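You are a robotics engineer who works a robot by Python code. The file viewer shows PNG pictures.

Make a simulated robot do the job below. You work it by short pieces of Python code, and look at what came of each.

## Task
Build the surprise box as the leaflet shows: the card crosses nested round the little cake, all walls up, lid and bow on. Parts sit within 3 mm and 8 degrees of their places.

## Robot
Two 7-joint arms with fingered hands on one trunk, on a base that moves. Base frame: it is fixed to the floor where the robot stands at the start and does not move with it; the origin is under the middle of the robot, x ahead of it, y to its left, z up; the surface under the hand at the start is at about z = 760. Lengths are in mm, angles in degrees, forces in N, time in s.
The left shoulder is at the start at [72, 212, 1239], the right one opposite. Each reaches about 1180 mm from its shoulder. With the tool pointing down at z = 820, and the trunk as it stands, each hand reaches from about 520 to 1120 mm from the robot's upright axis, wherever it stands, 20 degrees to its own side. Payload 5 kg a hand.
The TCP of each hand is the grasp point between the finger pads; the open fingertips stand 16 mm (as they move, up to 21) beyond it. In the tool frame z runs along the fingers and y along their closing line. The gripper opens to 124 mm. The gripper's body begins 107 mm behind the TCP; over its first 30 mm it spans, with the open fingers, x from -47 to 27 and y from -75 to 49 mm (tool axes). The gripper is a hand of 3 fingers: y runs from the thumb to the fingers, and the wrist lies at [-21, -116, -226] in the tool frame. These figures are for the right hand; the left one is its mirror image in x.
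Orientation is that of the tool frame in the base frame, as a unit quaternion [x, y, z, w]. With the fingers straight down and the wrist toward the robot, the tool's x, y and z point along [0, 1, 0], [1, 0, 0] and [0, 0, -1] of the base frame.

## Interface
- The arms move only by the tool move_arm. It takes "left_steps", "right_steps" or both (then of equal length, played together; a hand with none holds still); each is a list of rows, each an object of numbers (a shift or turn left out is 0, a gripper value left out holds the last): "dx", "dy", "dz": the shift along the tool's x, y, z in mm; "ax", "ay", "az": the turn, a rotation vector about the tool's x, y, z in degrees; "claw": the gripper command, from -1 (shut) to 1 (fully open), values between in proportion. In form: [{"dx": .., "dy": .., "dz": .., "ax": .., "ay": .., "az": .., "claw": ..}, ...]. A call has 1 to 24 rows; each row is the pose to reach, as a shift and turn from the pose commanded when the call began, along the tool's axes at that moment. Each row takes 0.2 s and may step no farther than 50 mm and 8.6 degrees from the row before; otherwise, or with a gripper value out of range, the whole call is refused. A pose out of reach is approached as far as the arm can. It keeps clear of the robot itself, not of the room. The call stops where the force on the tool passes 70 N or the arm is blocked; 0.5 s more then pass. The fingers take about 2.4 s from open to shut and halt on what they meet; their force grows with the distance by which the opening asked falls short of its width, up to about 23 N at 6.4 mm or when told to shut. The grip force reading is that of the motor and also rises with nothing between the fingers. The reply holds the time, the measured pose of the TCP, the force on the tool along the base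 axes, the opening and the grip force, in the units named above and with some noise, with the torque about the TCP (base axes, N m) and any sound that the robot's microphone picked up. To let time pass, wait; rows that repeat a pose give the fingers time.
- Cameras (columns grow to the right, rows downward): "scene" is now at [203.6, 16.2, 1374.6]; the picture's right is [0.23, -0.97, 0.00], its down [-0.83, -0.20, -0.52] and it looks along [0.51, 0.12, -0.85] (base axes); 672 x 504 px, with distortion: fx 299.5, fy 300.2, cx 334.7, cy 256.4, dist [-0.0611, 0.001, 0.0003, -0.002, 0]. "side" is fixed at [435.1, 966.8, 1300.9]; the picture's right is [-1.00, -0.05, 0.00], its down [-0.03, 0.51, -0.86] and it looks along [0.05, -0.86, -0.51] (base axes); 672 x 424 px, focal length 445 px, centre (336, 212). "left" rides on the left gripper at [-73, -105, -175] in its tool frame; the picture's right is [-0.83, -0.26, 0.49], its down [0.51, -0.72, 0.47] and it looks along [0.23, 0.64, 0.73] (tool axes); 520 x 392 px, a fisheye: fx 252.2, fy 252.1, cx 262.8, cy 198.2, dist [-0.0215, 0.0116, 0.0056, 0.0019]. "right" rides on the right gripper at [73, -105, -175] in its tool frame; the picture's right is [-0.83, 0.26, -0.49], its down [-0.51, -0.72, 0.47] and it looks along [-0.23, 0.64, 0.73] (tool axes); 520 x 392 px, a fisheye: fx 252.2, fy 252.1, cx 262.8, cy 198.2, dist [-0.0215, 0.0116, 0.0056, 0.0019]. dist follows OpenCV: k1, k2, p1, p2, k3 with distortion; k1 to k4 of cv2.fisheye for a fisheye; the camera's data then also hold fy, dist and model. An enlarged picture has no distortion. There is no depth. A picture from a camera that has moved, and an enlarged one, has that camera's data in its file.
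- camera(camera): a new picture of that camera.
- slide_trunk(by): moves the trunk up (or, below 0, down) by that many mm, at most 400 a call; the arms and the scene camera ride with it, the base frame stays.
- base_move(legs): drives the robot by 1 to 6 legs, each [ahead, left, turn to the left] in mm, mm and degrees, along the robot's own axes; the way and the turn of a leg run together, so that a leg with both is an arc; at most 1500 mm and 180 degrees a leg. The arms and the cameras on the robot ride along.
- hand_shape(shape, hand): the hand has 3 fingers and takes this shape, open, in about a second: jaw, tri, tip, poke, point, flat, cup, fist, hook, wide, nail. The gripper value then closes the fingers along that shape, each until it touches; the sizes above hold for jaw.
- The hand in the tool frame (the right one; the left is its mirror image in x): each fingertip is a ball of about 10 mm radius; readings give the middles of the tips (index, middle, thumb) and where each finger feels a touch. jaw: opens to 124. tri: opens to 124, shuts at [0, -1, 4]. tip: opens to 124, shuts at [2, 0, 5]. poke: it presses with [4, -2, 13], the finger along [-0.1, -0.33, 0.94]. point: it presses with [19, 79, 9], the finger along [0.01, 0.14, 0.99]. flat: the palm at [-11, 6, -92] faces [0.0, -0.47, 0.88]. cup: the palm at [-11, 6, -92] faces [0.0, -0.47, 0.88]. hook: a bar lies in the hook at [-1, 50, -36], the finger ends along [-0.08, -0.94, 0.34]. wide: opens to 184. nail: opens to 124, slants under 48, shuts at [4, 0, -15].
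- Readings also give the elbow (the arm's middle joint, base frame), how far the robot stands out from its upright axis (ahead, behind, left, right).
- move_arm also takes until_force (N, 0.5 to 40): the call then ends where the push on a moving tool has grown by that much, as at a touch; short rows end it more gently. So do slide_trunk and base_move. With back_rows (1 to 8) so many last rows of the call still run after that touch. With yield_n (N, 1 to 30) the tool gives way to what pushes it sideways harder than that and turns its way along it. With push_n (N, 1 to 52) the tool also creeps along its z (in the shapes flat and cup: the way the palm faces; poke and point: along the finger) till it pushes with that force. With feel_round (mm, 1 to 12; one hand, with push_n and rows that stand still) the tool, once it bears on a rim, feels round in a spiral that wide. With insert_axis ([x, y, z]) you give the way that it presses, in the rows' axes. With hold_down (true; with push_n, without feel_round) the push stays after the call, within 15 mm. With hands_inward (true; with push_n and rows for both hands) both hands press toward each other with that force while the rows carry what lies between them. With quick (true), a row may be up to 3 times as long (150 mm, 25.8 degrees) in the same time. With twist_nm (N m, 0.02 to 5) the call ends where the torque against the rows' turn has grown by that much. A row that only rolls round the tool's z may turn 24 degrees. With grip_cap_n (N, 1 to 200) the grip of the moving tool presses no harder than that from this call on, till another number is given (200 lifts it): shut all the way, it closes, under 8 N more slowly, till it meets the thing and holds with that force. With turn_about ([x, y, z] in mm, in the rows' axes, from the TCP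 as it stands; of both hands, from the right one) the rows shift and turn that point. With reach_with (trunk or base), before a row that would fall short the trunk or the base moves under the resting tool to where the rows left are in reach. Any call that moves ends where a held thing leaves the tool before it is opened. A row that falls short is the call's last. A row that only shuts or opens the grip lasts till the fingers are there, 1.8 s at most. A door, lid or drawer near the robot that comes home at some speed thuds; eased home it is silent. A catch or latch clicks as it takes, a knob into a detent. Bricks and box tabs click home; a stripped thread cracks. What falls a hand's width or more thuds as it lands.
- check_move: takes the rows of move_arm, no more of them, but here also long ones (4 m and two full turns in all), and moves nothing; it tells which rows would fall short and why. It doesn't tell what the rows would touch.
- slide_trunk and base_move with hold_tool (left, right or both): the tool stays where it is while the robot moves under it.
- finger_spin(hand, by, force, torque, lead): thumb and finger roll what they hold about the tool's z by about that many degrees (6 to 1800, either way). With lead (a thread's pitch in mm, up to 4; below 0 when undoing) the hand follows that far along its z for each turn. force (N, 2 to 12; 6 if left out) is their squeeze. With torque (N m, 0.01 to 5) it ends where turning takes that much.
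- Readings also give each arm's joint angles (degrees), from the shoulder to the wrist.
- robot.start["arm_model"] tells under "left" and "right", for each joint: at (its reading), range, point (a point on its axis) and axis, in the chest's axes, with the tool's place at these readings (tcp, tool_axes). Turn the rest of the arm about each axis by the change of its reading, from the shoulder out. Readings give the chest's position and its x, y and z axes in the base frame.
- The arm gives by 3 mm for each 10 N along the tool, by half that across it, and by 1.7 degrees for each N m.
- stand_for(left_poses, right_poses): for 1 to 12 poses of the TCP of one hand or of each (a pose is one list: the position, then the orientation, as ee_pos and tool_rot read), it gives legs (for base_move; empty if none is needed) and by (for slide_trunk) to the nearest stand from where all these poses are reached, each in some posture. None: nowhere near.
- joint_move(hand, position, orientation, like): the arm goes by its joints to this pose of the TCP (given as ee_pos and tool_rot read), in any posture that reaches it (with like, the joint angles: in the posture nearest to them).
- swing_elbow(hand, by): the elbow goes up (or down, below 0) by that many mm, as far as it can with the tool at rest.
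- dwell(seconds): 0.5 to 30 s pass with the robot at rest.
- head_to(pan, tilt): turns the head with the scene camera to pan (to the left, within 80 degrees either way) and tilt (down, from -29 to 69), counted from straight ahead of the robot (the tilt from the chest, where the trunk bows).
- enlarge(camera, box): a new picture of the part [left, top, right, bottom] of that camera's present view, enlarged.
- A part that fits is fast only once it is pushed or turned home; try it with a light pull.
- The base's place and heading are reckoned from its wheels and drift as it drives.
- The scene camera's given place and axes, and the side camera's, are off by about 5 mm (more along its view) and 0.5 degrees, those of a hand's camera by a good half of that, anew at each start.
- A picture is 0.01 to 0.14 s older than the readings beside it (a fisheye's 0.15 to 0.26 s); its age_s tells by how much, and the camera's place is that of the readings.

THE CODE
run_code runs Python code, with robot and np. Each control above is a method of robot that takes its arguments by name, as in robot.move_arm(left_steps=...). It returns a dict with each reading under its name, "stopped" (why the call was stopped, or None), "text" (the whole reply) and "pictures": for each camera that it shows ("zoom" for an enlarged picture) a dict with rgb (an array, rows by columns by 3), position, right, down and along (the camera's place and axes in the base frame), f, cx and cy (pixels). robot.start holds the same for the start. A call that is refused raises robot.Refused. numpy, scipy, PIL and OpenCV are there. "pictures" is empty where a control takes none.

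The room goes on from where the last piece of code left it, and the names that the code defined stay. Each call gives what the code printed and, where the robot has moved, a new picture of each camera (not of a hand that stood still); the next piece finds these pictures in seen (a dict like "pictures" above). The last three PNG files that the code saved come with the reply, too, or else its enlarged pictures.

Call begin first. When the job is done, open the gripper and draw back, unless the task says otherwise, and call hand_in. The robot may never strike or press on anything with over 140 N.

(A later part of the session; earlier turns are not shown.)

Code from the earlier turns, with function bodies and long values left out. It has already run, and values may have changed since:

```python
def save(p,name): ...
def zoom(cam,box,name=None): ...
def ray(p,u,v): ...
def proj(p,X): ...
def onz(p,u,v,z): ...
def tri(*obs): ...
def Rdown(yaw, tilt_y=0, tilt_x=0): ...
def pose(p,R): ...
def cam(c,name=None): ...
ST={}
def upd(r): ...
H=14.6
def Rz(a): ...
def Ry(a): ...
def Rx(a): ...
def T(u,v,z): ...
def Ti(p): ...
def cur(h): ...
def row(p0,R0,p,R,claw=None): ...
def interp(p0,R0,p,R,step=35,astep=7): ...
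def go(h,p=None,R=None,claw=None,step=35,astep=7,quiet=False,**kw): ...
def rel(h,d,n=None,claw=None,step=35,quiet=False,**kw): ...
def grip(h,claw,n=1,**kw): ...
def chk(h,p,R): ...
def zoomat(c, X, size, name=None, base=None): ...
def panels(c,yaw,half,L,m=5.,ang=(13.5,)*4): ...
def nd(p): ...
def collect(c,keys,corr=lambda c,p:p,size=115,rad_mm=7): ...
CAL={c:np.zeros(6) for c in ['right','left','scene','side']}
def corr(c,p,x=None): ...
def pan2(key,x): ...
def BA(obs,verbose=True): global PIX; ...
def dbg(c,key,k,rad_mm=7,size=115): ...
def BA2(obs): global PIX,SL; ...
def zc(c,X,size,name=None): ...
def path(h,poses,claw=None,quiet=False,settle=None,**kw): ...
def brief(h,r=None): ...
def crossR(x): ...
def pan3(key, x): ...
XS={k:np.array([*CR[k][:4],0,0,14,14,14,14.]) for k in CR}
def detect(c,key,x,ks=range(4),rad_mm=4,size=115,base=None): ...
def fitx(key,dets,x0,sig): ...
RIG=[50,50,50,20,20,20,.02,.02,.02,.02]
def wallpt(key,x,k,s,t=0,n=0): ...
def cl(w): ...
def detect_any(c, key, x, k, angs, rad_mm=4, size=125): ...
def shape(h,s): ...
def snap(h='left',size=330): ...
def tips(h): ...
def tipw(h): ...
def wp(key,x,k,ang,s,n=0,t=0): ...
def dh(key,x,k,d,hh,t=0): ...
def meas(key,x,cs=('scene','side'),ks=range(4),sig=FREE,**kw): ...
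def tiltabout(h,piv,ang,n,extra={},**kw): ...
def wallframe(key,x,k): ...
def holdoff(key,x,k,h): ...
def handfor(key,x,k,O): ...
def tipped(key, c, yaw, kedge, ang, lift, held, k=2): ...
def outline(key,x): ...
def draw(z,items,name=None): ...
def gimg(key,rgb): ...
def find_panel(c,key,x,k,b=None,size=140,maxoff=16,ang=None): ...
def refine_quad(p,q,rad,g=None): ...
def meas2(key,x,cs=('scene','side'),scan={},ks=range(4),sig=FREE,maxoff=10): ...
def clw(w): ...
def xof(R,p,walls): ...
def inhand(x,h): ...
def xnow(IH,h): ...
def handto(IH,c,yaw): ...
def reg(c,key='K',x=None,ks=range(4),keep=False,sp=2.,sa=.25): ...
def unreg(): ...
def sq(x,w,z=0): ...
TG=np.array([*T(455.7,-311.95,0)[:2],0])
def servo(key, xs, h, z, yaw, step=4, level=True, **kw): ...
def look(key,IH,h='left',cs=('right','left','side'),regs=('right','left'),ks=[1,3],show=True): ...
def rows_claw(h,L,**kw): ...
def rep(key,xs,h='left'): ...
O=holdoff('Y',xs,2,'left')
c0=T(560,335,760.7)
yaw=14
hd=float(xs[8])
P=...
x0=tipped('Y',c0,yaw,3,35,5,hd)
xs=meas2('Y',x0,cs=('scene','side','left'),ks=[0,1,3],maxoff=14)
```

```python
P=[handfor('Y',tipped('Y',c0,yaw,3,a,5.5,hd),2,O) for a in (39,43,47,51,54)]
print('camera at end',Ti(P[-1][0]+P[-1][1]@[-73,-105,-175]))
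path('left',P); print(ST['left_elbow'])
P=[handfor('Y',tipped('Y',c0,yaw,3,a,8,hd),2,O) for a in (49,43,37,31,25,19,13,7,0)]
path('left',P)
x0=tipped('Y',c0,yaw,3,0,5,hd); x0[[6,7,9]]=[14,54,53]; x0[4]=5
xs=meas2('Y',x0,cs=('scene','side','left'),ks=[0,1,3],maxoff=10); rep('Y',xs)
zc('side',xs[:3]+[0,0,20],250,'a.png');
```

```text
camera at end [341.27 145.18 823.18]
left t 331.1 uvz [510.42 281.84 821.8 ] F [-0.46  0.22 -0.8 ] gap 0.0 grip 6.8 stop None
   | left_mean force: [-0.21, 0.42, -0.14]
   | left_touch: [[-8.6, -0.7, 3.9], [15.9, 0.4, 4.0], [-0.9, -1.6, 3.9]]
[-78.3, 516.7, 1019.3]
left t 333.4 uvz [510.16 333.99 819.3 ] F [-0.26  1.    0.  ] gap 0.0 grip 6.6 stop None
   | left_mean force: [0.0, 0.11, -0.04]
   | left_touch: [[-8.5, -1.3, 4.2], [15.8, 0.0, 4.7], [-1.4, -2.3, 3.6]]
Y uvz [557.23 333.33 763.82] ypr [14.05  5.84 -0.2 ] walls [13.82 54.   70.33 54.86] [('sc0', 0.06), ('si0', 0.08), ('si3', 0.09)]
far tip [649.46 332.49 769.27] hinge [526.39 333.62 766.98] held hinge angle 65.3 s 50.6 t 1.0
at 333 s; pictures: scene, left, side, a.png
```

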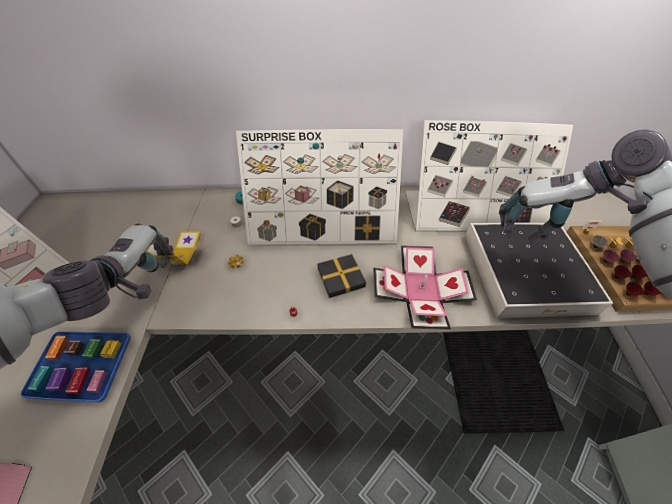

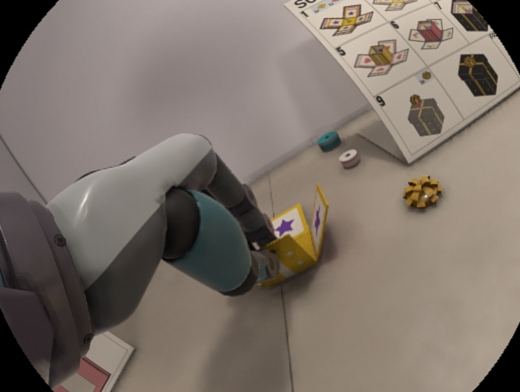

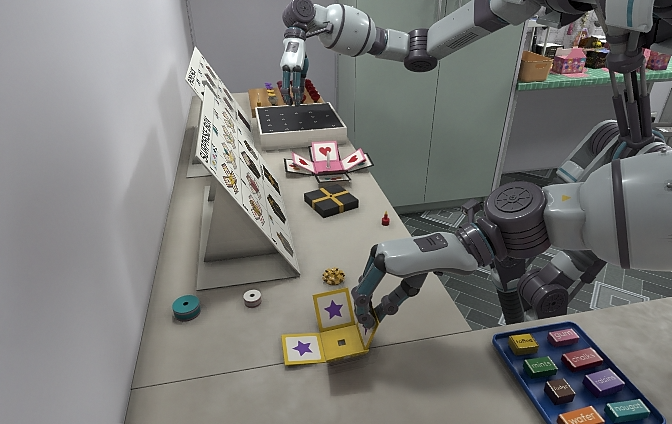

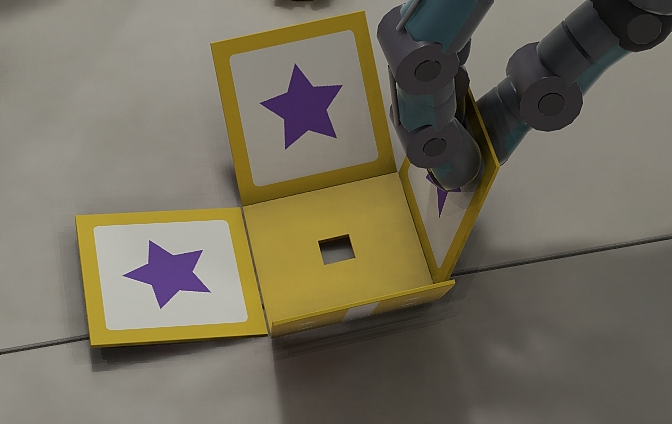

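```python
rel('left',T(0,-20,0),step=7,quiet=True); rel('left',[0,0,-5.5],n=3)
grip('left',cl(22),4)
p,R=cur('left'); go('left',p-R@[0,0,45],R,step=12,quiet=True)
go('left',T(560,370,880),Rdown(H,0,-2),claw=cl(67),quiet=True)
x0=xs.copy(); x0[:3]+=T(0,-20,0); x0[2]=760.7; x0[4:6]=0; x0[8]=70
xs=meas2('Y',x0,cs=('scene','side')); XS['Y']=xs.copy(); x=xs.copy(); x[4:6]=0
Rm=Rdown(x[3],0,-2); grip('left',cl(67),2); th=tips('left')[2]
go('left',dh('Y',x,0,-12,85)-Rm@th,Rm,quiet=True); go('left',dh('Y',x,0,-12,24)-Rm@th,Rm,step=10)
xl=meas2('Y',x,cs=('left',),sig=RIG); print(np.array([Ti(a) for a in tipw('left')]),Ti(wallpt('Y',xl,0,62)),Ti(wallpt('Y',xl,0,0)))
zc('side',dh('Y',x,0,20,10),200,'a.png');
```

```text
left t 335.6 uvz [510.79 316.16 814.  ] F [ 0.02 -0.32  0.  ] gap 0.4 grip 6.7 stop None
   | left_mean force: [0.11, -0.2, 0.11]
   | left_touch: [[-7.6, -0.5, 3.8], [15.4, -1.2, 4.2], [-2.1, -2.1, 4.1]]
left t 337.6 uvz [510.79 316.16 814.  ] F [ 0.12 -0.34  0.1 ] gap 23.9 grip 0.0 stop None
   | left_mean force: [-0.07, -0.01, -0.03]
   off by 3.1 0.2
Y uvz [561.31 314.78 760.45] ypr [14.87 -0.19 -0.08] walls [13.76 54.48 68.2  54.86] [('sc0', 0.12), ('sc1', 0.16), ('si0', 0.09), ('si2', 0.17)]
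left t 341.0 uvz [561.62 367.71 880.9 ] F [ 0.36 -0.61 -0.3 ] gap 65.6 grip 0.1 stop None
   | left_mean force: [0.05, 0.2, 0.02]
   off by 3.4 0.4
left t 344.1 uvz [624.47 314.24 788.8 ] F [ 0.8 -0.1 -0.1] gap 65.6 grip 0.0 stop None
   | left_mean force: [0.34, -0.13, 0.08]
Y uvz [561.26 316.94 759.74] ypr [14.63 -0.29  1.11] walls [13.75 54.48 68.2  54.84] [('le0', 1.71), ('le2', 0.36), ('le3', 0.23)]
[[668.02 305.33 784.91]
 [667.59 329.62 787.05]
 [580.42 314.19 784.2 ]] [652.4  316.7  774.94] [592.26 316.95 759.89]
at 344 s; pictures: scene, left, side, a.png
```

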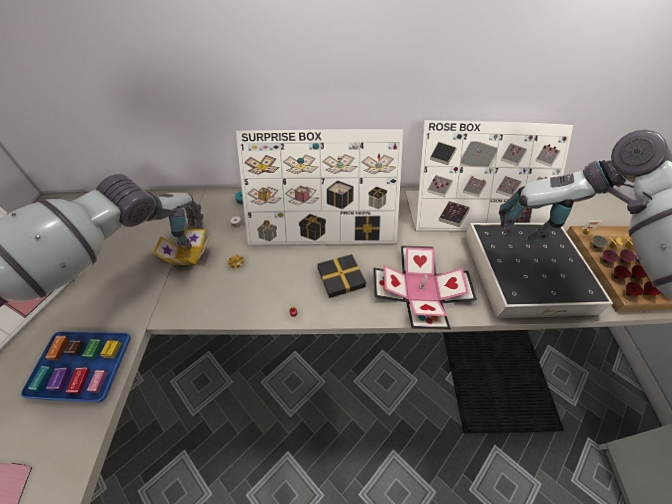

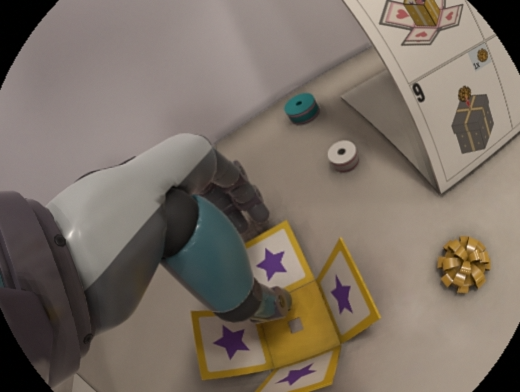

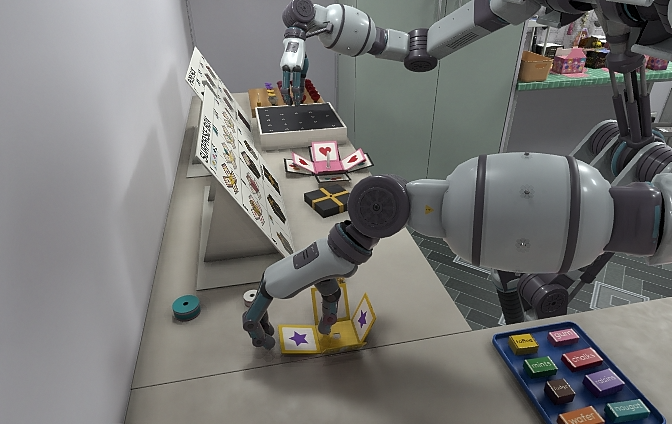

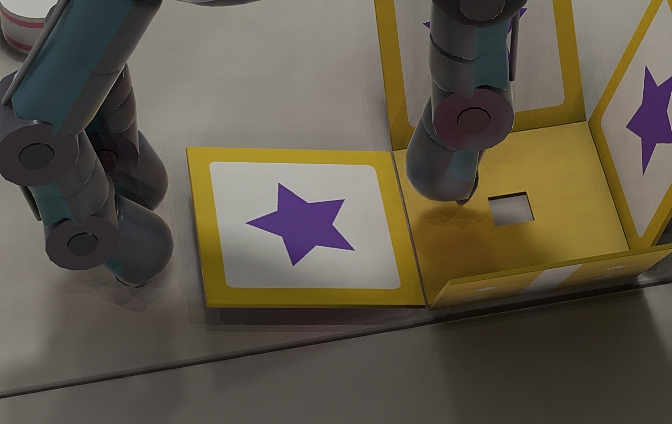

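```python
rel('left',T(-1,0,-6),quiet=True)
r=rel('left',[0,0,-10],n=10,until_force=3)
r=grip('left',cl(67),4,push_n=3.5)
r=grip('left',cl(40),2,push_n=3.5,grip_cap_n=2.5); print(np.array([Ti(a) for a in tipw('left')]))
zc('side',dh('Y',x,0,20,10),200,'a.png');
if ST['left_finger_gap']>45:
    tiltabout('left',tips('left')[2],-10,6,push_n=3); print(np.array([Ti(a) for a in tipw('left')]))
    zc('side',dh('Y',x,0,20,10),200,'b.png');
```

```text
left t 346.5 uvz [623.3  315.27 778.8 ] F [ 0.61  0.36 -0.1 ] gap 65.7 grip 0.2 stop stopped in row 6 (left hand): the force on the tool changed by as much as was asked; the commanded pose now lies on the row's line, as far along as the tool got
   | stopped in row 6 (left hand): the force on the tool changed by as much as was asked; the commanded pose now lies on the row's line, as far along as the tool got
left t 347.5 uvz [623.34 315.05 779.1 ] F [ 0.89 -0.54  4.1 ] gap 67.1 grip 0.0 stop None
   | left_mean force: [0.14, 0.3, 3.24]
   | left_touch: [-, -, [-5.5, -50.8, 15.4]]
left t 348.8 uvz [623.17 314.78 779.  ] F [0.29 0.34 4.1 ] gap 48.4 grip 2.3 stop None
   | left_mean force: [0.56, 0.19, 3.05]
   | left_touch: [[-9.2, 24.7, 3.4], -, [-4.8, -41.0, 15.1]]
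[[656.31 306.11 774.9 ]
 [656.56 329.91 775.98]
 [587.67 314.3  772.65]]
left t 350.4 uvz [620.02 313.02 783.7 ] F [-1.17 -0.11  4.2 ] gap 44.5 grip 2.8 stop None
   | left_touch: [[-8.9, 21.8, -2.3], -, [-1.3, -36.1, 15.0]]
[[649.91 304.53 784.9 ]
 [650.69 328.14 786.36]
 [589.05 313.7  774.48]]
at 350 s; pictures: scene, left, side, a.png, b.png
```

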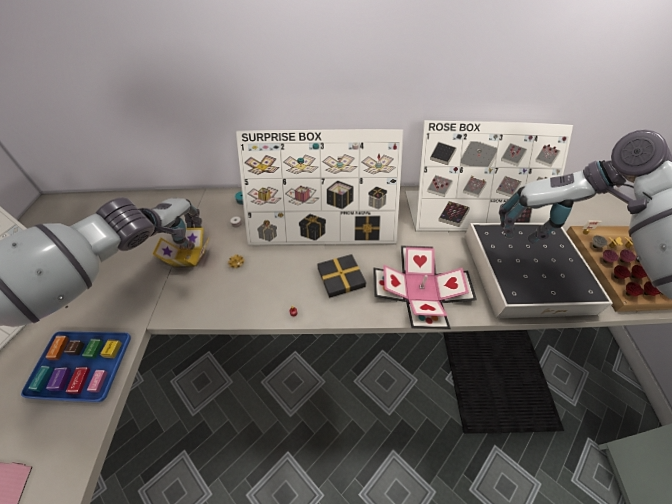

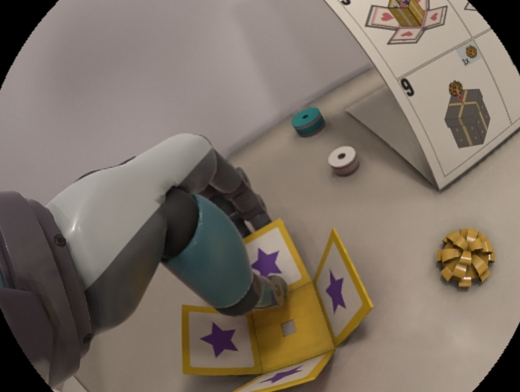

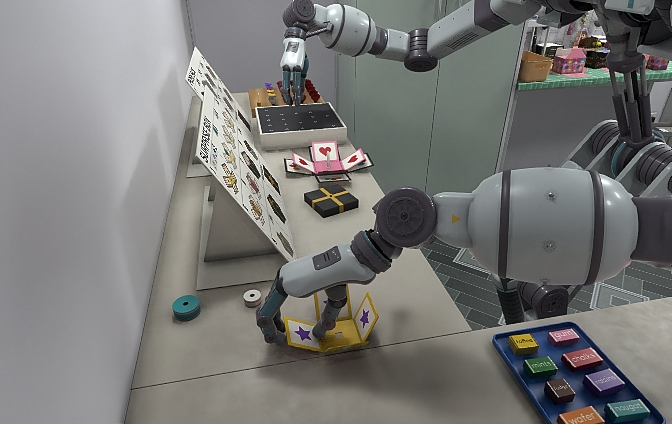

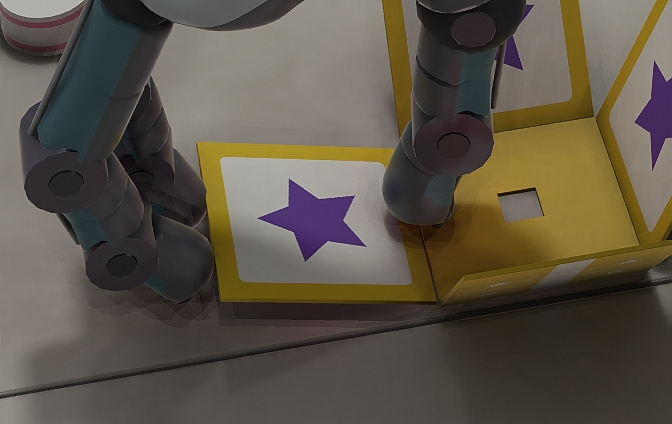

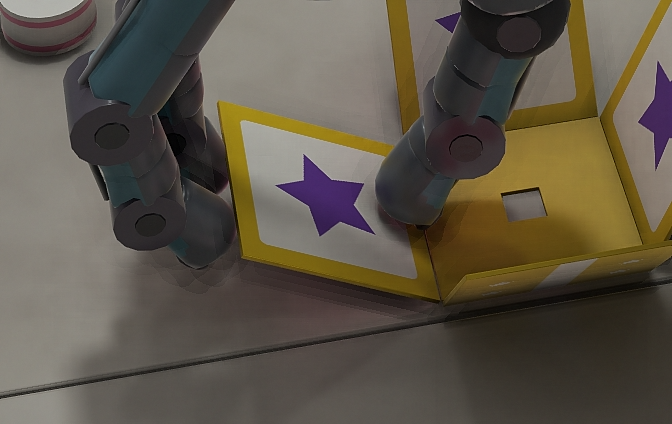

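```python
tiltabout('left',tips('left')[2],-12,7,push_n=2.5); print(np.array([Ti(a) for a in tipw('left')]),ST['left_elbow'])
x0=x.copy(); x0[6]=42
xs=meas2('Y',x0,cs=('scene','side'),scan={0:[42,35,50]})
zc('side',dh('Y',x,0,10,20),200,'b.png');
```

```text
left t 352.4 uvz [618.26 314.2  789.6 ] F [-1.06  1.1   5.2 ] gap 42.8 grip 2.4 stop None
   | left_touch: [[-8.7, 24.2, -6.1], -, [-0.8, -32.8, 15.0]]
[[645.66 306.25 796.62]
 [647.68 329.27 798.76]
 [592.33 314.27 773.87]] [-102.7, 521.7, 1036.8]
Y uvz [563.2  312.46 757.83] ypr [13.93 -0.2  -0.13] walls [45.37 54.48 68.03 54.86] [('si0', 0.14), ('si2', 0.14)]
at 352 s; pictures: scene, left, side, b.png
```

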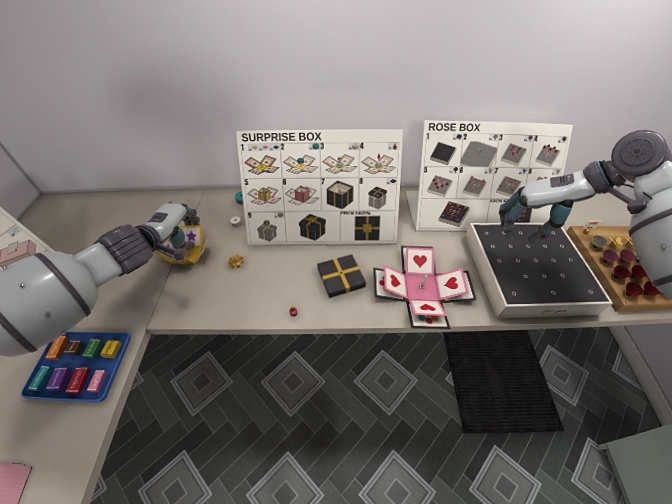

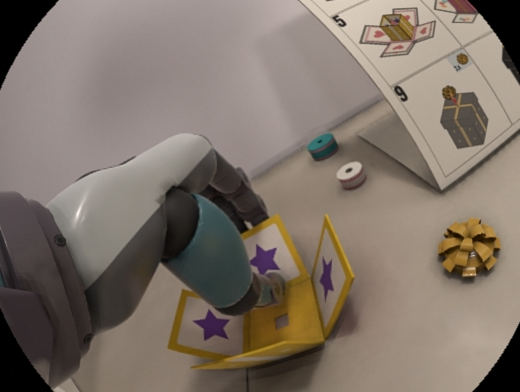

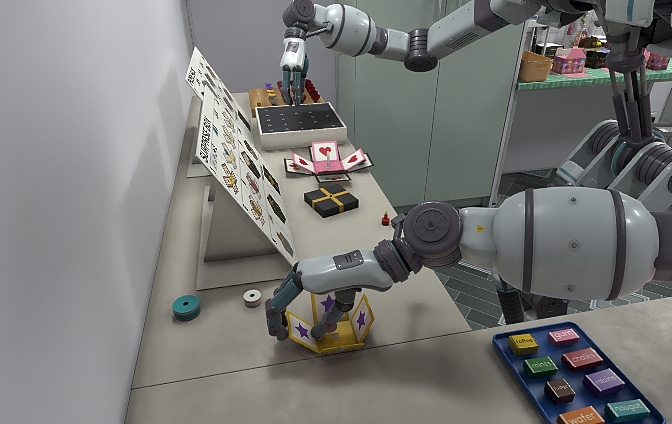

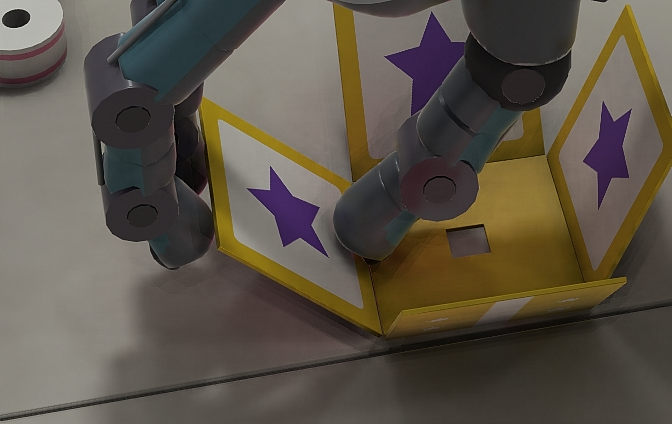

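```python
tiltabout('left',tips('left')[2],-7,5,push_n=2)
p0,R0_=cur('left'); g0=ST['left_finger_gap']; y=R0_[:,1]
rows_claw('left',[(p0+[0,0,2.5],R0_,cl(g0+4)),(p0+[0,0,3.5]+y*3,R0_,cl(g0+10)),(p0+[0,0,4]+y*6,R0_,cl(g0+16)),(p0+[0,0,4]+y*8,R0_,cl(g0+20)),(p0+[0,0,4]+y*8,R0_,cl(g0+20)),(p0+[0,0,4]+y*8,R0_,cl(g0+20))])
rel('left',T(0,0,75),step=12,quiet=True)
go('left',T(500,400,890),Rdown(H,0,-15),claw=cl(30),quiet=True)
x0=xs.copy(); x0[2]=760.7; x0[6]=53
xs=meas2('Y',x0,cs=('scene','side'),scan={0:[53,46,60],2:[68,60]})
zc('side',xs[:3]+[0,0,20],200,'b.png');
```

```text
left t 354.2 uvz [616.7  312.95 792.7 ] F [-0.13 -0.48  4.  ] gap 39.2 grip 0.1 stop stopped in row 6 (left hand): the held thing left the tool; the commanded pose is now the measured one
   | left_touch: [-, -, [-4.2, -32.4, 14.9]]
   | stopped in row 6 (left hand): the held thing left the tool; the commanded pose is now the measured one
left t 355.9 uvz [624.01 314.05 799.6 ] F [-0.24 -0.14  3.3 ] gap 60.8 grip 0.1 stop None
   | left_mean force: [0.02, 0.51, 2.36]
   | left_touch: [-, -, [-5.4, -48.5, 15.5]]
   off by 2.6 0.4
Y uvz [562.78 316.57 760.36] ypr [11.3   0.05  0.25] walls [53.14 54.42 66.91 54.86] [('sc0', 0.2), ('sc1', 0.22), ('si0', 0.17), ('si2', 2.45), ('si3', 0.08)]
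at 359 s; pictures: scene, left, side, b.png
```

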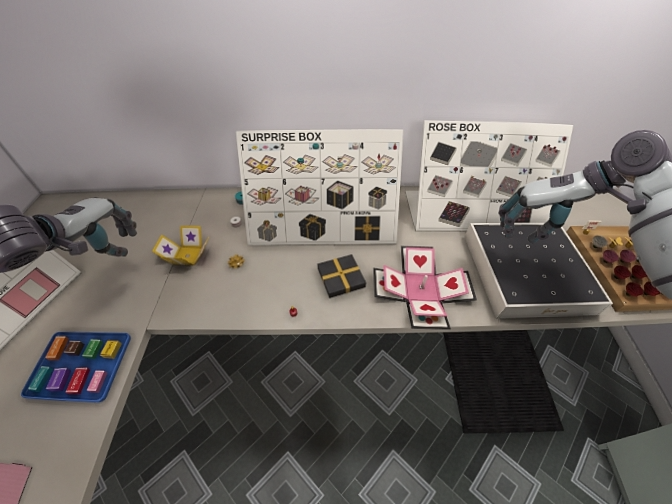

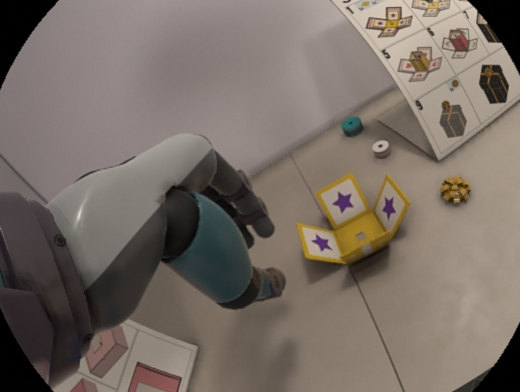

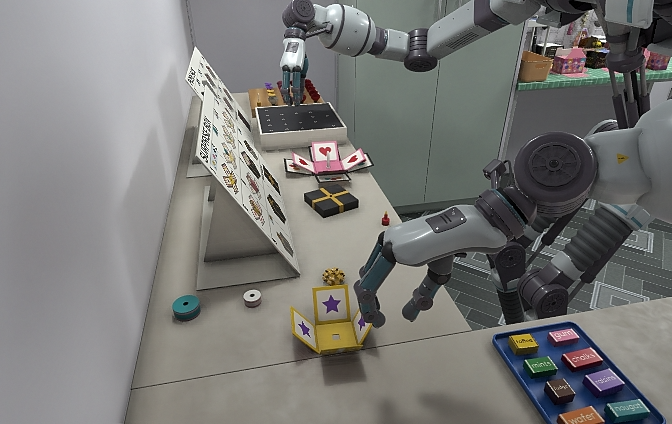

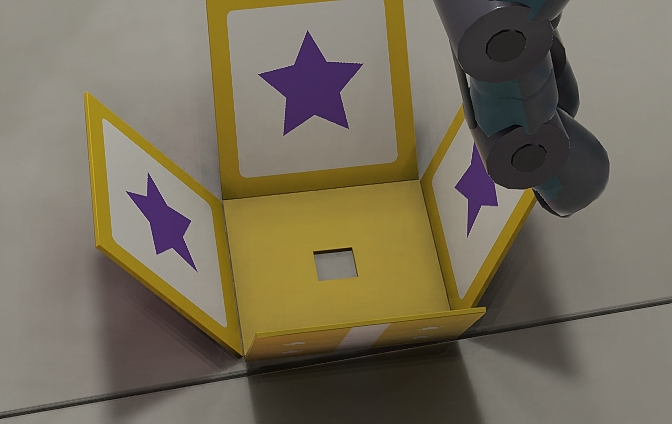

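```python
go('left',T(470,330,890),Rdown(H,0,-25),claw=cl(30),quiet=True)
xs=meas2('Y',xs,cs=('scene','side'),scan={2:[62,55,68]}); x=xs.copy(); x[4:6]=0
pp=wallpt('Y',x,2,48,0,-.75); Rp=Rdown(x[3],0,-25)
go('left',pp-Rp@[0,0,40],Rp,quiet=True); go('left',pp-Rp@[0,0,4.5]+[0,0,1],Rp,step=6)
zc('side',pp,200,'a.png');
r=grip('left',cl(16),2,grip_cap_n=7)
r=grip('left',-1,3,grip_cap_n=7); print(tips('left').tolist())
rel('left',T(1,0,4),n=3,quiet=True); rel('left',[0,0,26],n=6)
x0=x.copy(); x0[2]+=27; x0[4]=4
xs=meas2('Y',x0,cs=('scene','side','left'),ks=[0,1,3],maxoff=14); rep('Y',xs)
zc('side',xs[:3]+[0,0,20],200,'b.png');
```

```text
off by 3.7 0.6
Y uvz [562.94 316.71 760.29] ypr [11.08  0.07 -0.  ] walls [53.33 54.39 68.16 53.68] [('sc0', 0.21), ('sc1', 0.16), ('si0', 0.22), ('si2', 0.27), ('si3', 0.03)]
left t 363.4 uvz [510.46 320.06 809.4 ] F [-0.58  0.15  0.9 ] gap 29.8 grip 0.0 stop None
   | left_mean force: [0.03, 0.38, -0.33]
left t 364.9 uvz [510.49 320.16 809.6 ] F [-1.19  0.21 -0.2 ] gap 17.4 grip 0.0 stop None
   | left_mean force: [0.09, -0.47, 0.19]
left t 366.4 uvz [510.49 320.16 809.6 ] F [ 0.24 -0.68 -0.3 ] gap 0.1 grip 7.1 stop None
   | left_mean force: [-0.01, 0.03, 0.18]
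   | left_touch: [[-8.9, -0.4, 4.4], [15.7, -0.5, 4.0], [0.8, -1.7, 4.1]]
[[-9.0, 6.8, 4.6], [16.0, 8.2, 5.6], [-0.5, -10.0, 2.7]]
left t 369.2 uvz [513.33 320.76 839.7 ] F [-0.24  0.68 -0.4 ] gap 0.1 grip 7.0 stop None
   | left_mean force: [0.2, 0.31, -0.26]
   | left_touch: [[-8.3, -0.1, 3.8], [16.6, 0.0, 4.5], [-0.4, -2.3, 3.2]]
Y uvz [558.64 318.58 785.55] ypr [11.39  6.76  0.04] walls [53.1  54.39 68.16 53.29] [('sc0', 0.09), ('si0', 0.11), ('si3', 0.22), ('le3', 0.25)]
far tip [632.11 314.42 826.75] hinge [527.91 320.3  789.2 ] held hinge angle 66.4 s 48.5 t 1.2
at 369 s; pictures: scene, left, side, a.png, b.png
```

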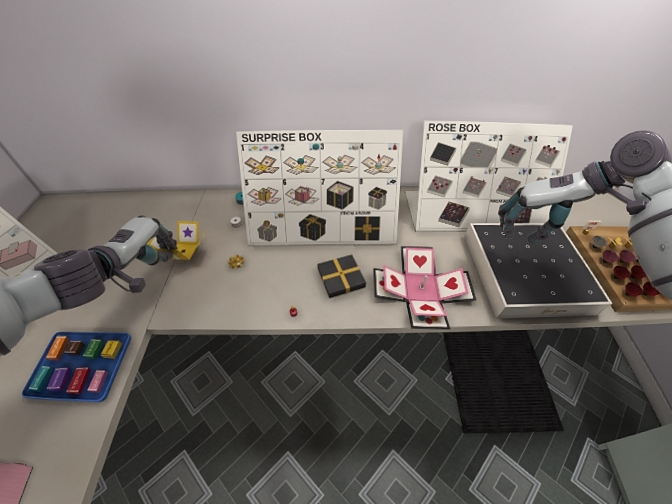

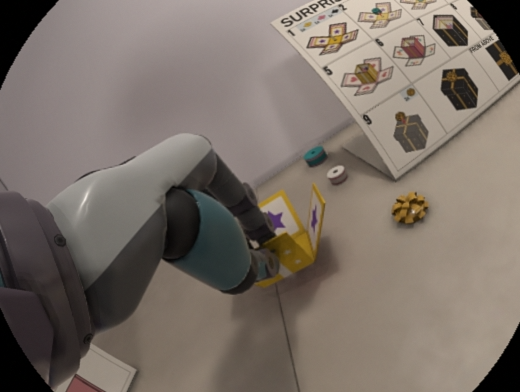

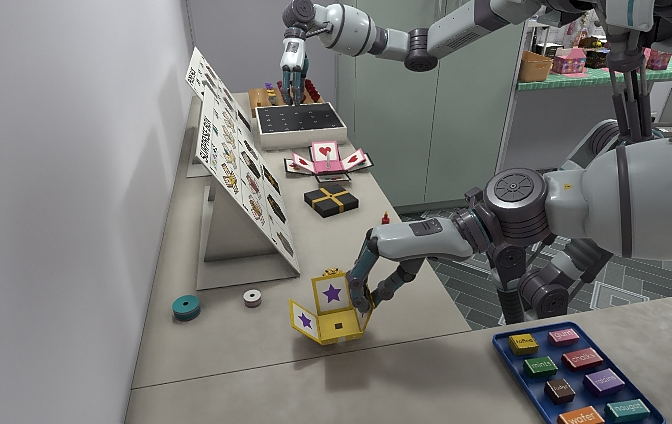

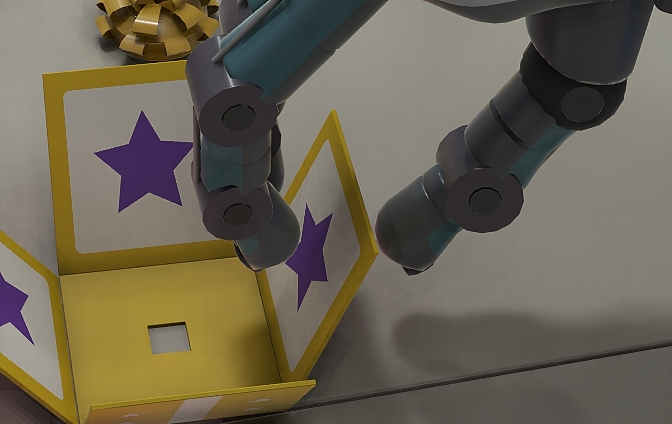

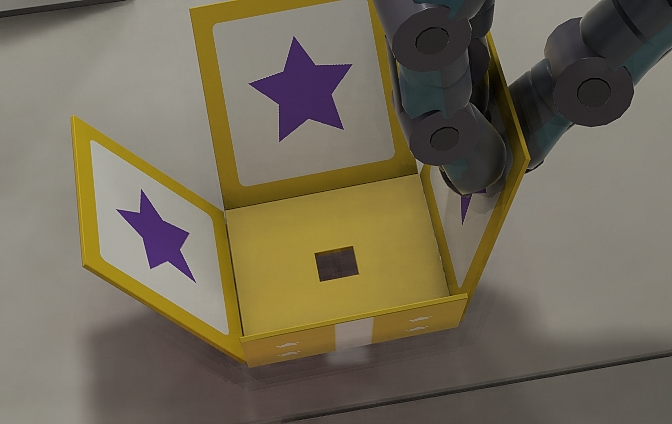

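```python
IH=inhand(xs,'left')
p,R=handto(IH,T(540,300,870),12); go('left',p,R,step=15,quiet=True)
p,R=handto(IH,TG+[0,0,765],12); print(chk('left',p,R).split('\n')[0])
p,R=handto(IH,T(490,50,870),12); go('left',p,R,step=20,quiet=True); print(ST['left_elbow'])
p,R=handto(IH,TG+[0,0,870],12); go('left',p,R,step=20,quiet=True); print(ST['left_elbow'])
p,R=handto(IH,TG+[0,0,826],12); go('left',p,R,step=8); print(ST['left_elbow'])
def look(key,IH,h='left',cs=('right','left','side','scene'),regs=('right','left','scene'),ks=[0,1,3],show=True,maxoff=5):
    for c in regs: reg(c,'P')
    xs=meas2(key,xnow(IH,h),cs=cs,ks=ks,maxoff=maxoff)
    if show:
        za=zc('right',xs[:3],50); zb=zc('side',xs[:3],80)
        draw(za,[(sq(xs,6),(0,255,0))],'a.png'); draw(zb,[(Q,(0,255,0)) for Q in outline(key,xs)],'b.png')
    return xs
xs=look('Y',IH,maxoff=8)
```

```text
every row is in reach
   off by 2.0 0.2
[-66.2, 487.0, 978.5]
   off by 3.0 0.1
[151.1, 165.7, 859.5]
left t 380.5 uvz [ 402.31 -308.57  873.2 ] F [-0.83 -0.4   0.3 ] gap 0.1 grip 7.1 stop None
   | left_mean force: [0.04, 0.01, -0.19]
   | left_touch: [[-9.2, 0.0, 3.8], [15.8, -0.4, 3.8], [-0.4, -2.0, 5.3]]
   off by 2.7 0.1
[132.7, 176.0, 843.5]
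reg right [ 1.56 -0.87 -1.57 -0.11 -0.04 -0.11] [(0, 0.17), (2, 0.06), (3, 0.12)]
reg left [-1.99 -0.19  1.01 -0.01  0.12  0.01] [(1, 0.08), (2, 0.1), (3, 0.14)]
reg scene [ 0.32 -0.51 -0.73 -0.02 -0.04  0.08] [(1, 0.02)]
Y uvz [ 452.72 -312.13  822.02] ypr [ 9.95  5.49 -0.63] walls [52.38 55.41 66.39 52.96] [('ri0', 0.14), ('ri1', 0.17), ('le3', 0.34), ('si3', 1.48), ('sc1', 0.59)]
at 381 s; pictures: scene, left, side, a.png, b.png
```

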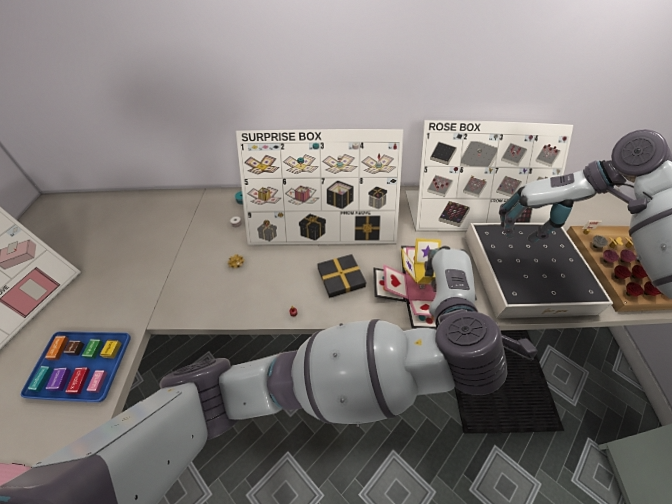

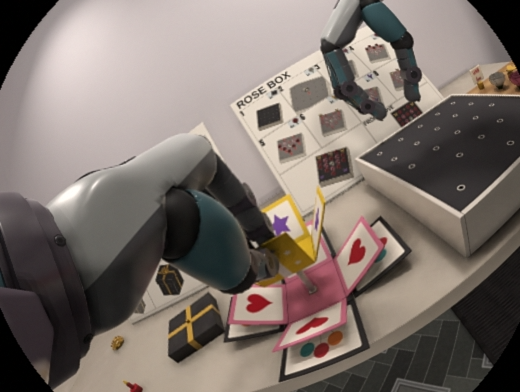

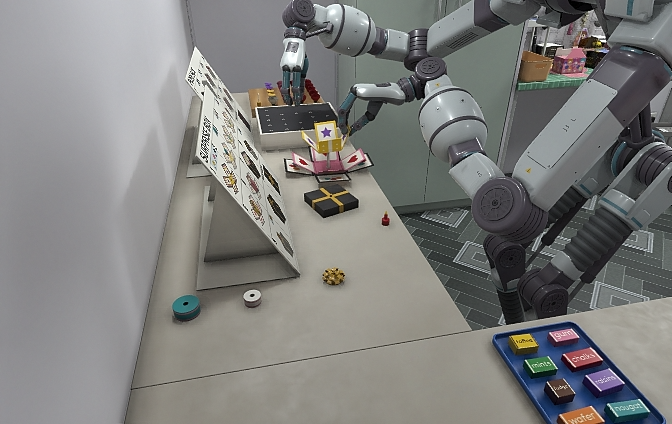

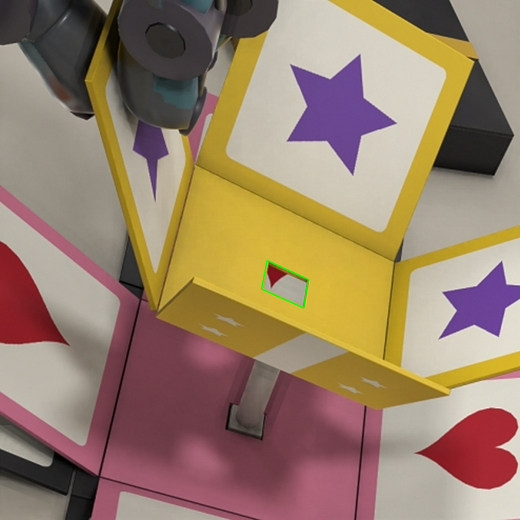

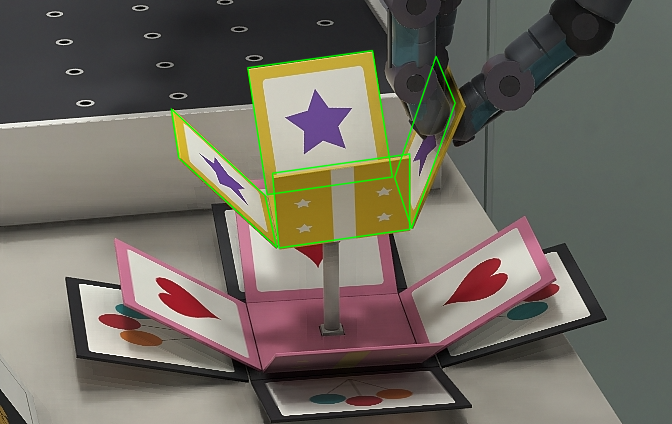

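```python
r=upd(robot.swing_elbow(hand='left',by=70)); upd(robot.dwell(seconds=.6)); print(ST['left_elbow'])
xs[8]=61; IH=inhand(xs,'left'); xs=look('Y',IH,show=False,cs=('right','left','scene')); IH=inhand(xs,'left')
servo('Y',xs,'left',817,12.,level=False); xs=look('Y',IH,show=False,cs=('right','left','scene')); IH=inhand(xs,'left')
if np.linalg.norm(xs[:2]-TG[:2])>.8:
    servo('Y',xs,'left',816,12.,level=False); xs=look('Y',IH,show=False,cs=('right','left','scene')); IH=inhand(xs,'left')
if np.linalg.norm(xs[:2]-TG[:2])<1.5:
    servo('Y',xs,'left',796,12.,level=False,step=2,until_force=3); upd(robot.dwell(seconds=.6))
xs=look('Y',IH,cs=('right','left','scene')); IH=inhand(xs,'left')
```

```text
[205.2, 212.0, 916.9]
reg right [-5.2   4.8   0.29  1.29  1.03 -0.68] [(0, 2.96), (2, 0.84), (3, 1.16)]
reg left [-1.44 -0.36  0.83 -0.04  0.12  0.02] [(1, 0.09), (2, 0.08), (3, 0.14)]
reg scene [ 0.27 -0.6  -0.74 -0.02 -0.04  0.09] [(1, 0.02)]
Y uvz [ 450.02 -312.53  819.81] ypr [11.06 11.48 -0.29] walls [53.41 53.26 61.   52.96] [('ri0', 0.24), ('ri1', 0.33), ('sc1', 0.52)]
left t 383.2 uvz [ 406.84 -311.82  871.5 ] F [ 0.3   0.75 -0.6 ] gap 0.1 grip 7.1 stop None
   | left_mean force: [0.19, -0.03, -0.27]
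   | left_touch: [[-7.5, 0.7, 3.9], [15.6, -0.1, 3.3], [-1.5, -2.1, 4.8]]
   off by 3.4 0.3
reg right [ 2.05 -1.16 -1.24 -0.18 -0.14 -0.1 ] [(2, 0.06), (3, 0.09)]
reg left [-0.64 -0.15 -0.92 -0.03  0.07 -0.1 ] [(1, 0.07), (2, 0.1), (3, 0.15)]
reg scene [ 0.21 -0.52 -0.61 -0.02 -0.03  0.08] [(1, 0.02)]
Y uvz [ 457.19 -312.24  815.86] ypr [11.63 12.73 -1.44] walls [53.   54.22 61.   52.96] [('ri0', 0.18), ('ri1', 0.1), ('sc1', 0.05)]
left t 383.9 uvz [ 407.16 -309.01  871.3 ] F [ 0.61  0.77 -0.9 ] gap 0.1 grip 7.1 stop None
   | left_mean force: [-0.17, -0.28, -0.03]
   | left_touch: [[-8.2, -0.1, 4.3], [15.8, -0.2, 3.0], [-1.0, -1.9, 4.4]]
   off by 3.4 0.3
reg right [ 2.01 -1.13 -1.31 -0.18 -0.14 -0.11] [(2, 0.06), (3, 0.09)]
reg left [-1.17 -0.79 -0.74 -0.1   0.13  0.02] [(1, 0.07), (2, 0.1), (3, 0.15)]
reg scene [ 0.25 -0.47 -0.66 -0.02 -0.03  0.09] [(1, 0.02)]
Y uvz [ 456.01 -311.64  815.84] ypr [12.17 12.79 -1.47] walls [52.84 54.23 61.   52.96] [('ri0', 0.15), ('ri1', 0.1), ('sc1', 0.06)]
left t 386.4 uvz [ 405.   -310.93  850.9 ] F [ 0.1  -0.03 -1.  ] gap 0.1 grip 7.2 stop None
   | left_touch: [[-9.2, 0.0, 4.0], [16.5, 0.3, 3.0], [-0.6, -1.0, 5.2]]
   off by 2.6 0.2
reg right [ 2.   -1.32 -1.36 -0.2  -0.13 -0.11] [(2, 0.07), (3, 0.1)]
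reg left [-1.9   0.56 -0.54 -0.15  0.27 -0.16] [(2, 0.11), (3, 0.09)]
reg scene [ 0.69 -0.55 -0.69 -0.02 -0.07  0.1 ] [(1, 0.03)]
Y uvz [ 454.81 -310.3   794.09] ypr [13.43 16.09 -0.38] walls [53.08 54.23 61.   52.96] [('ri0', 0.19), ('ri1', 0.14), ('sc1', 0.07)]
at 387 s; pictures: scene, left, side, a.png, b.png
```

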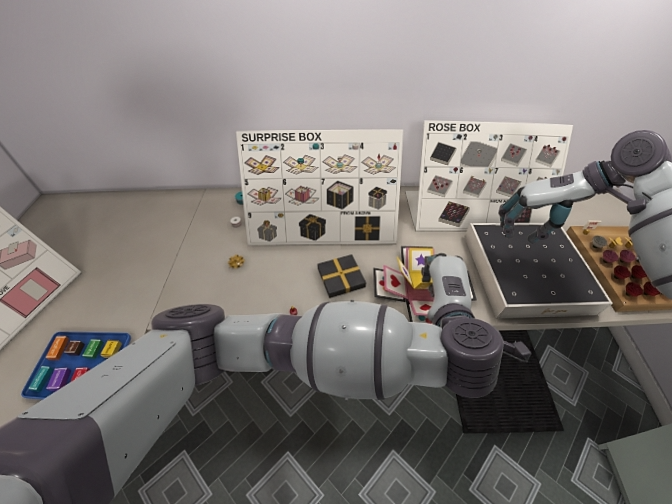

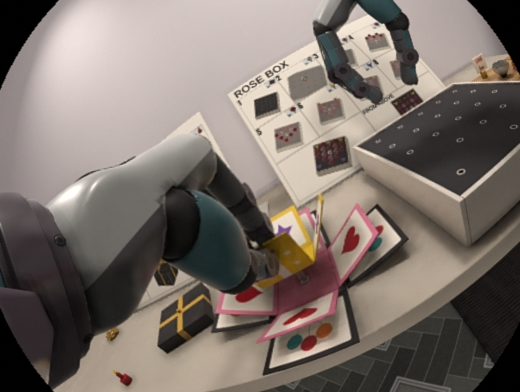

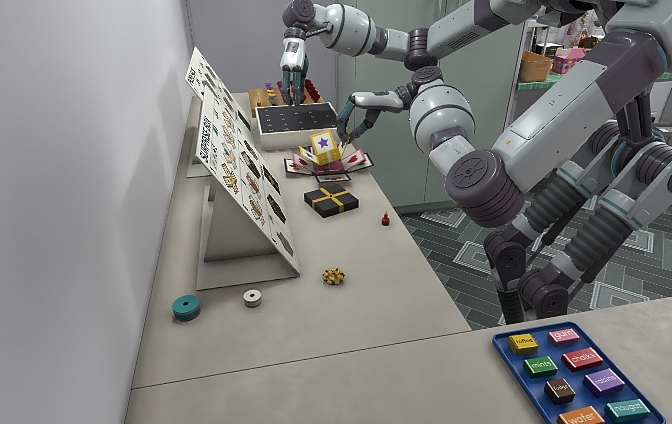

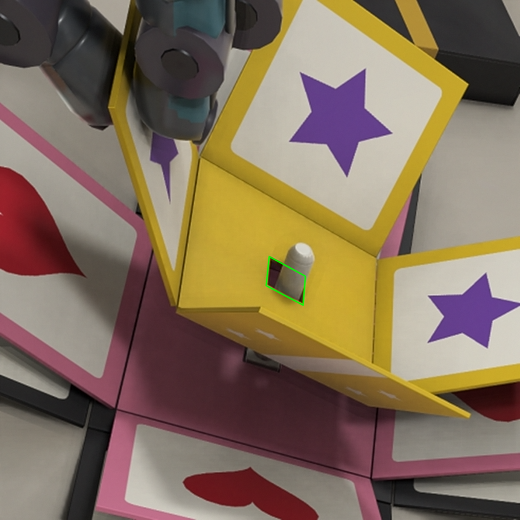

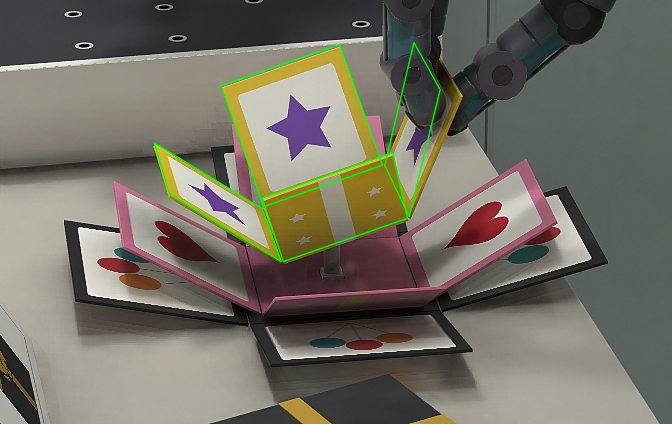

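```python
hg=wallpt('Y',xs,2,0); tgt=TG+Rz(12)@[-31,0,0]+[0,0,763.7+6]
p,R=cur('left'); dR=Rz(12-xs[3]); 
go('left',tgt+dR@(p-hg),dR@R,step=2.5,until_force=3); upd(robot.dwell(seconds=.6))
def lookx(key,x0,cs=('right','scene','side'),regs=('right','scene'),ks=[0,1,3],maxoff=6):
    for c in regs: reg(c,'P',ks=[1,2,3])
    xs=meas2(key,x0,cs=cs,ks=ks,maxoff=maxoff)
    za=zc('right',xs[:3],50); zb=zc('side',xs[:3],80)
    draw(za,[],'a.png'); draw(zb,[(Q,(0,255,0)) for Q in outline(key,xs)],'b.png'); return xs
x0=xs.copy(); x0[:3]=TG+[0,0,766.7]; x0[3:6]=[12,5.5,0]
xs=lookx('Y',x0); rep('Y',xs)
```

```text
left t 390.3 uvz [ 405.32 -310.5   817.4 ] F [-0.39 -0.31 -0.3 ] gap 0.1 grip 6.9 stop None
   | left_touch: [[-8.3, 0.2, 4.2], [16.5, -0.1, 4.2], [-0.1, -1.5, 4.6]]
reg right [-7.13 -1.46  4.88  1.71  1.32 -3.95] [(1, 1.63), (3, 2.35)]
reg scene [-0.22 -0.77  2.91 -0.    0.07  0.41] [(1, 1.05)]
Y uvz [ 455.27 -312.47  767.53] ypr [14.77  4.89  2.82] walls [51.87 51.08 61.   57.15] [('ri0', 3.57), ('ri1', 1.63), ('sc0', 0.6), ('sc1', 2.86), ('si0', 2.41), ('si3', 0.32)]
far tip [ 528.46 -314.65  810.16] hinge [ 424.39 -312.56  770.17] held hinge angle 62.2 s 46.3 t 6.2
at 391 s; pictures: scene, left, side, a.png, b.png
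```

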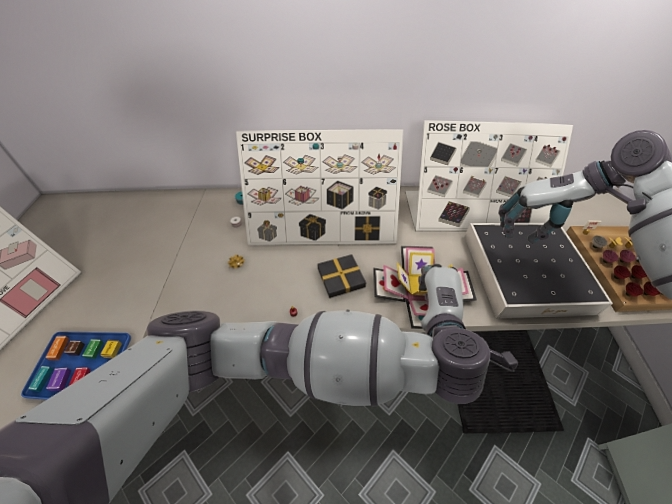

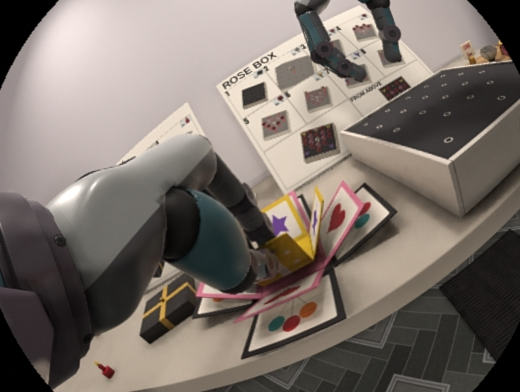

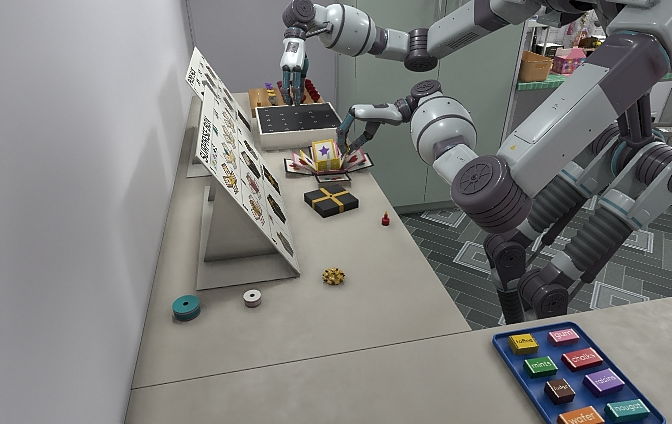

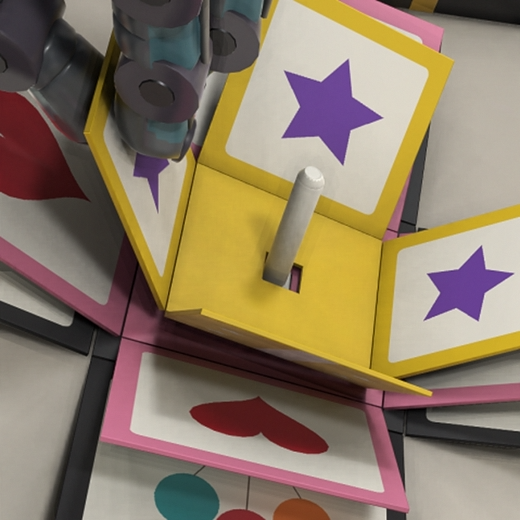

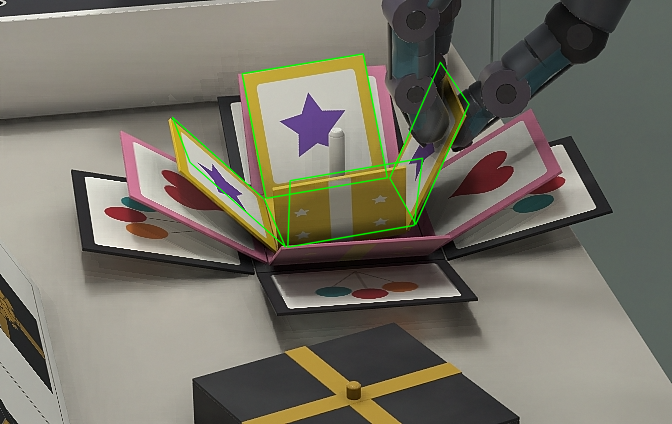

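```python
unreg(); reg('right','P',ks=[3]); RR=CAL['right'].copy()
xs=meas2('Y',x0,cs=('side','scene'),ks=[0,1,3],maxoff=6); xr=meas2('Y',x0,cs=('right',),ks=[0,1,3],maxoff=6); rep('Y',xs)
za=zc('right',xs[:3],50); draw(za,[(sq(xr,6),(0,255,0)),(sq(np.r_[TG+[0,0,763.7],12.1,0,0],5),(255,0,0))],'a.png');
```

```text
reg right [ 1.45 -2.55 -1.28 -0.34 -0.05 -0.25] [(3, 0.04)]
Y uvz [ 457.64 -312.16  766.74] ypr [11.35  6.64  0.12] walls [52.76 54.01 61.   52.51] [('si0', 0.14), ('si3', 0.15), ('sc0', 0.11), ('sc1', 0.2)]
Y uvz [ 457.87 -311.54  765.82] ypr [11.03  6.15 -0.5 ] walls [52.57 55.72 61.   52.96] [('ri0', 0.16), ('ri1', 0.14)]
far tip [ 531.29 -316.44  807.83] hinge [ 426.89 -310.41  770.33] held hinge angle 57.6 s 47.4 t 0.9
at 391 s; pictures: a.png
```

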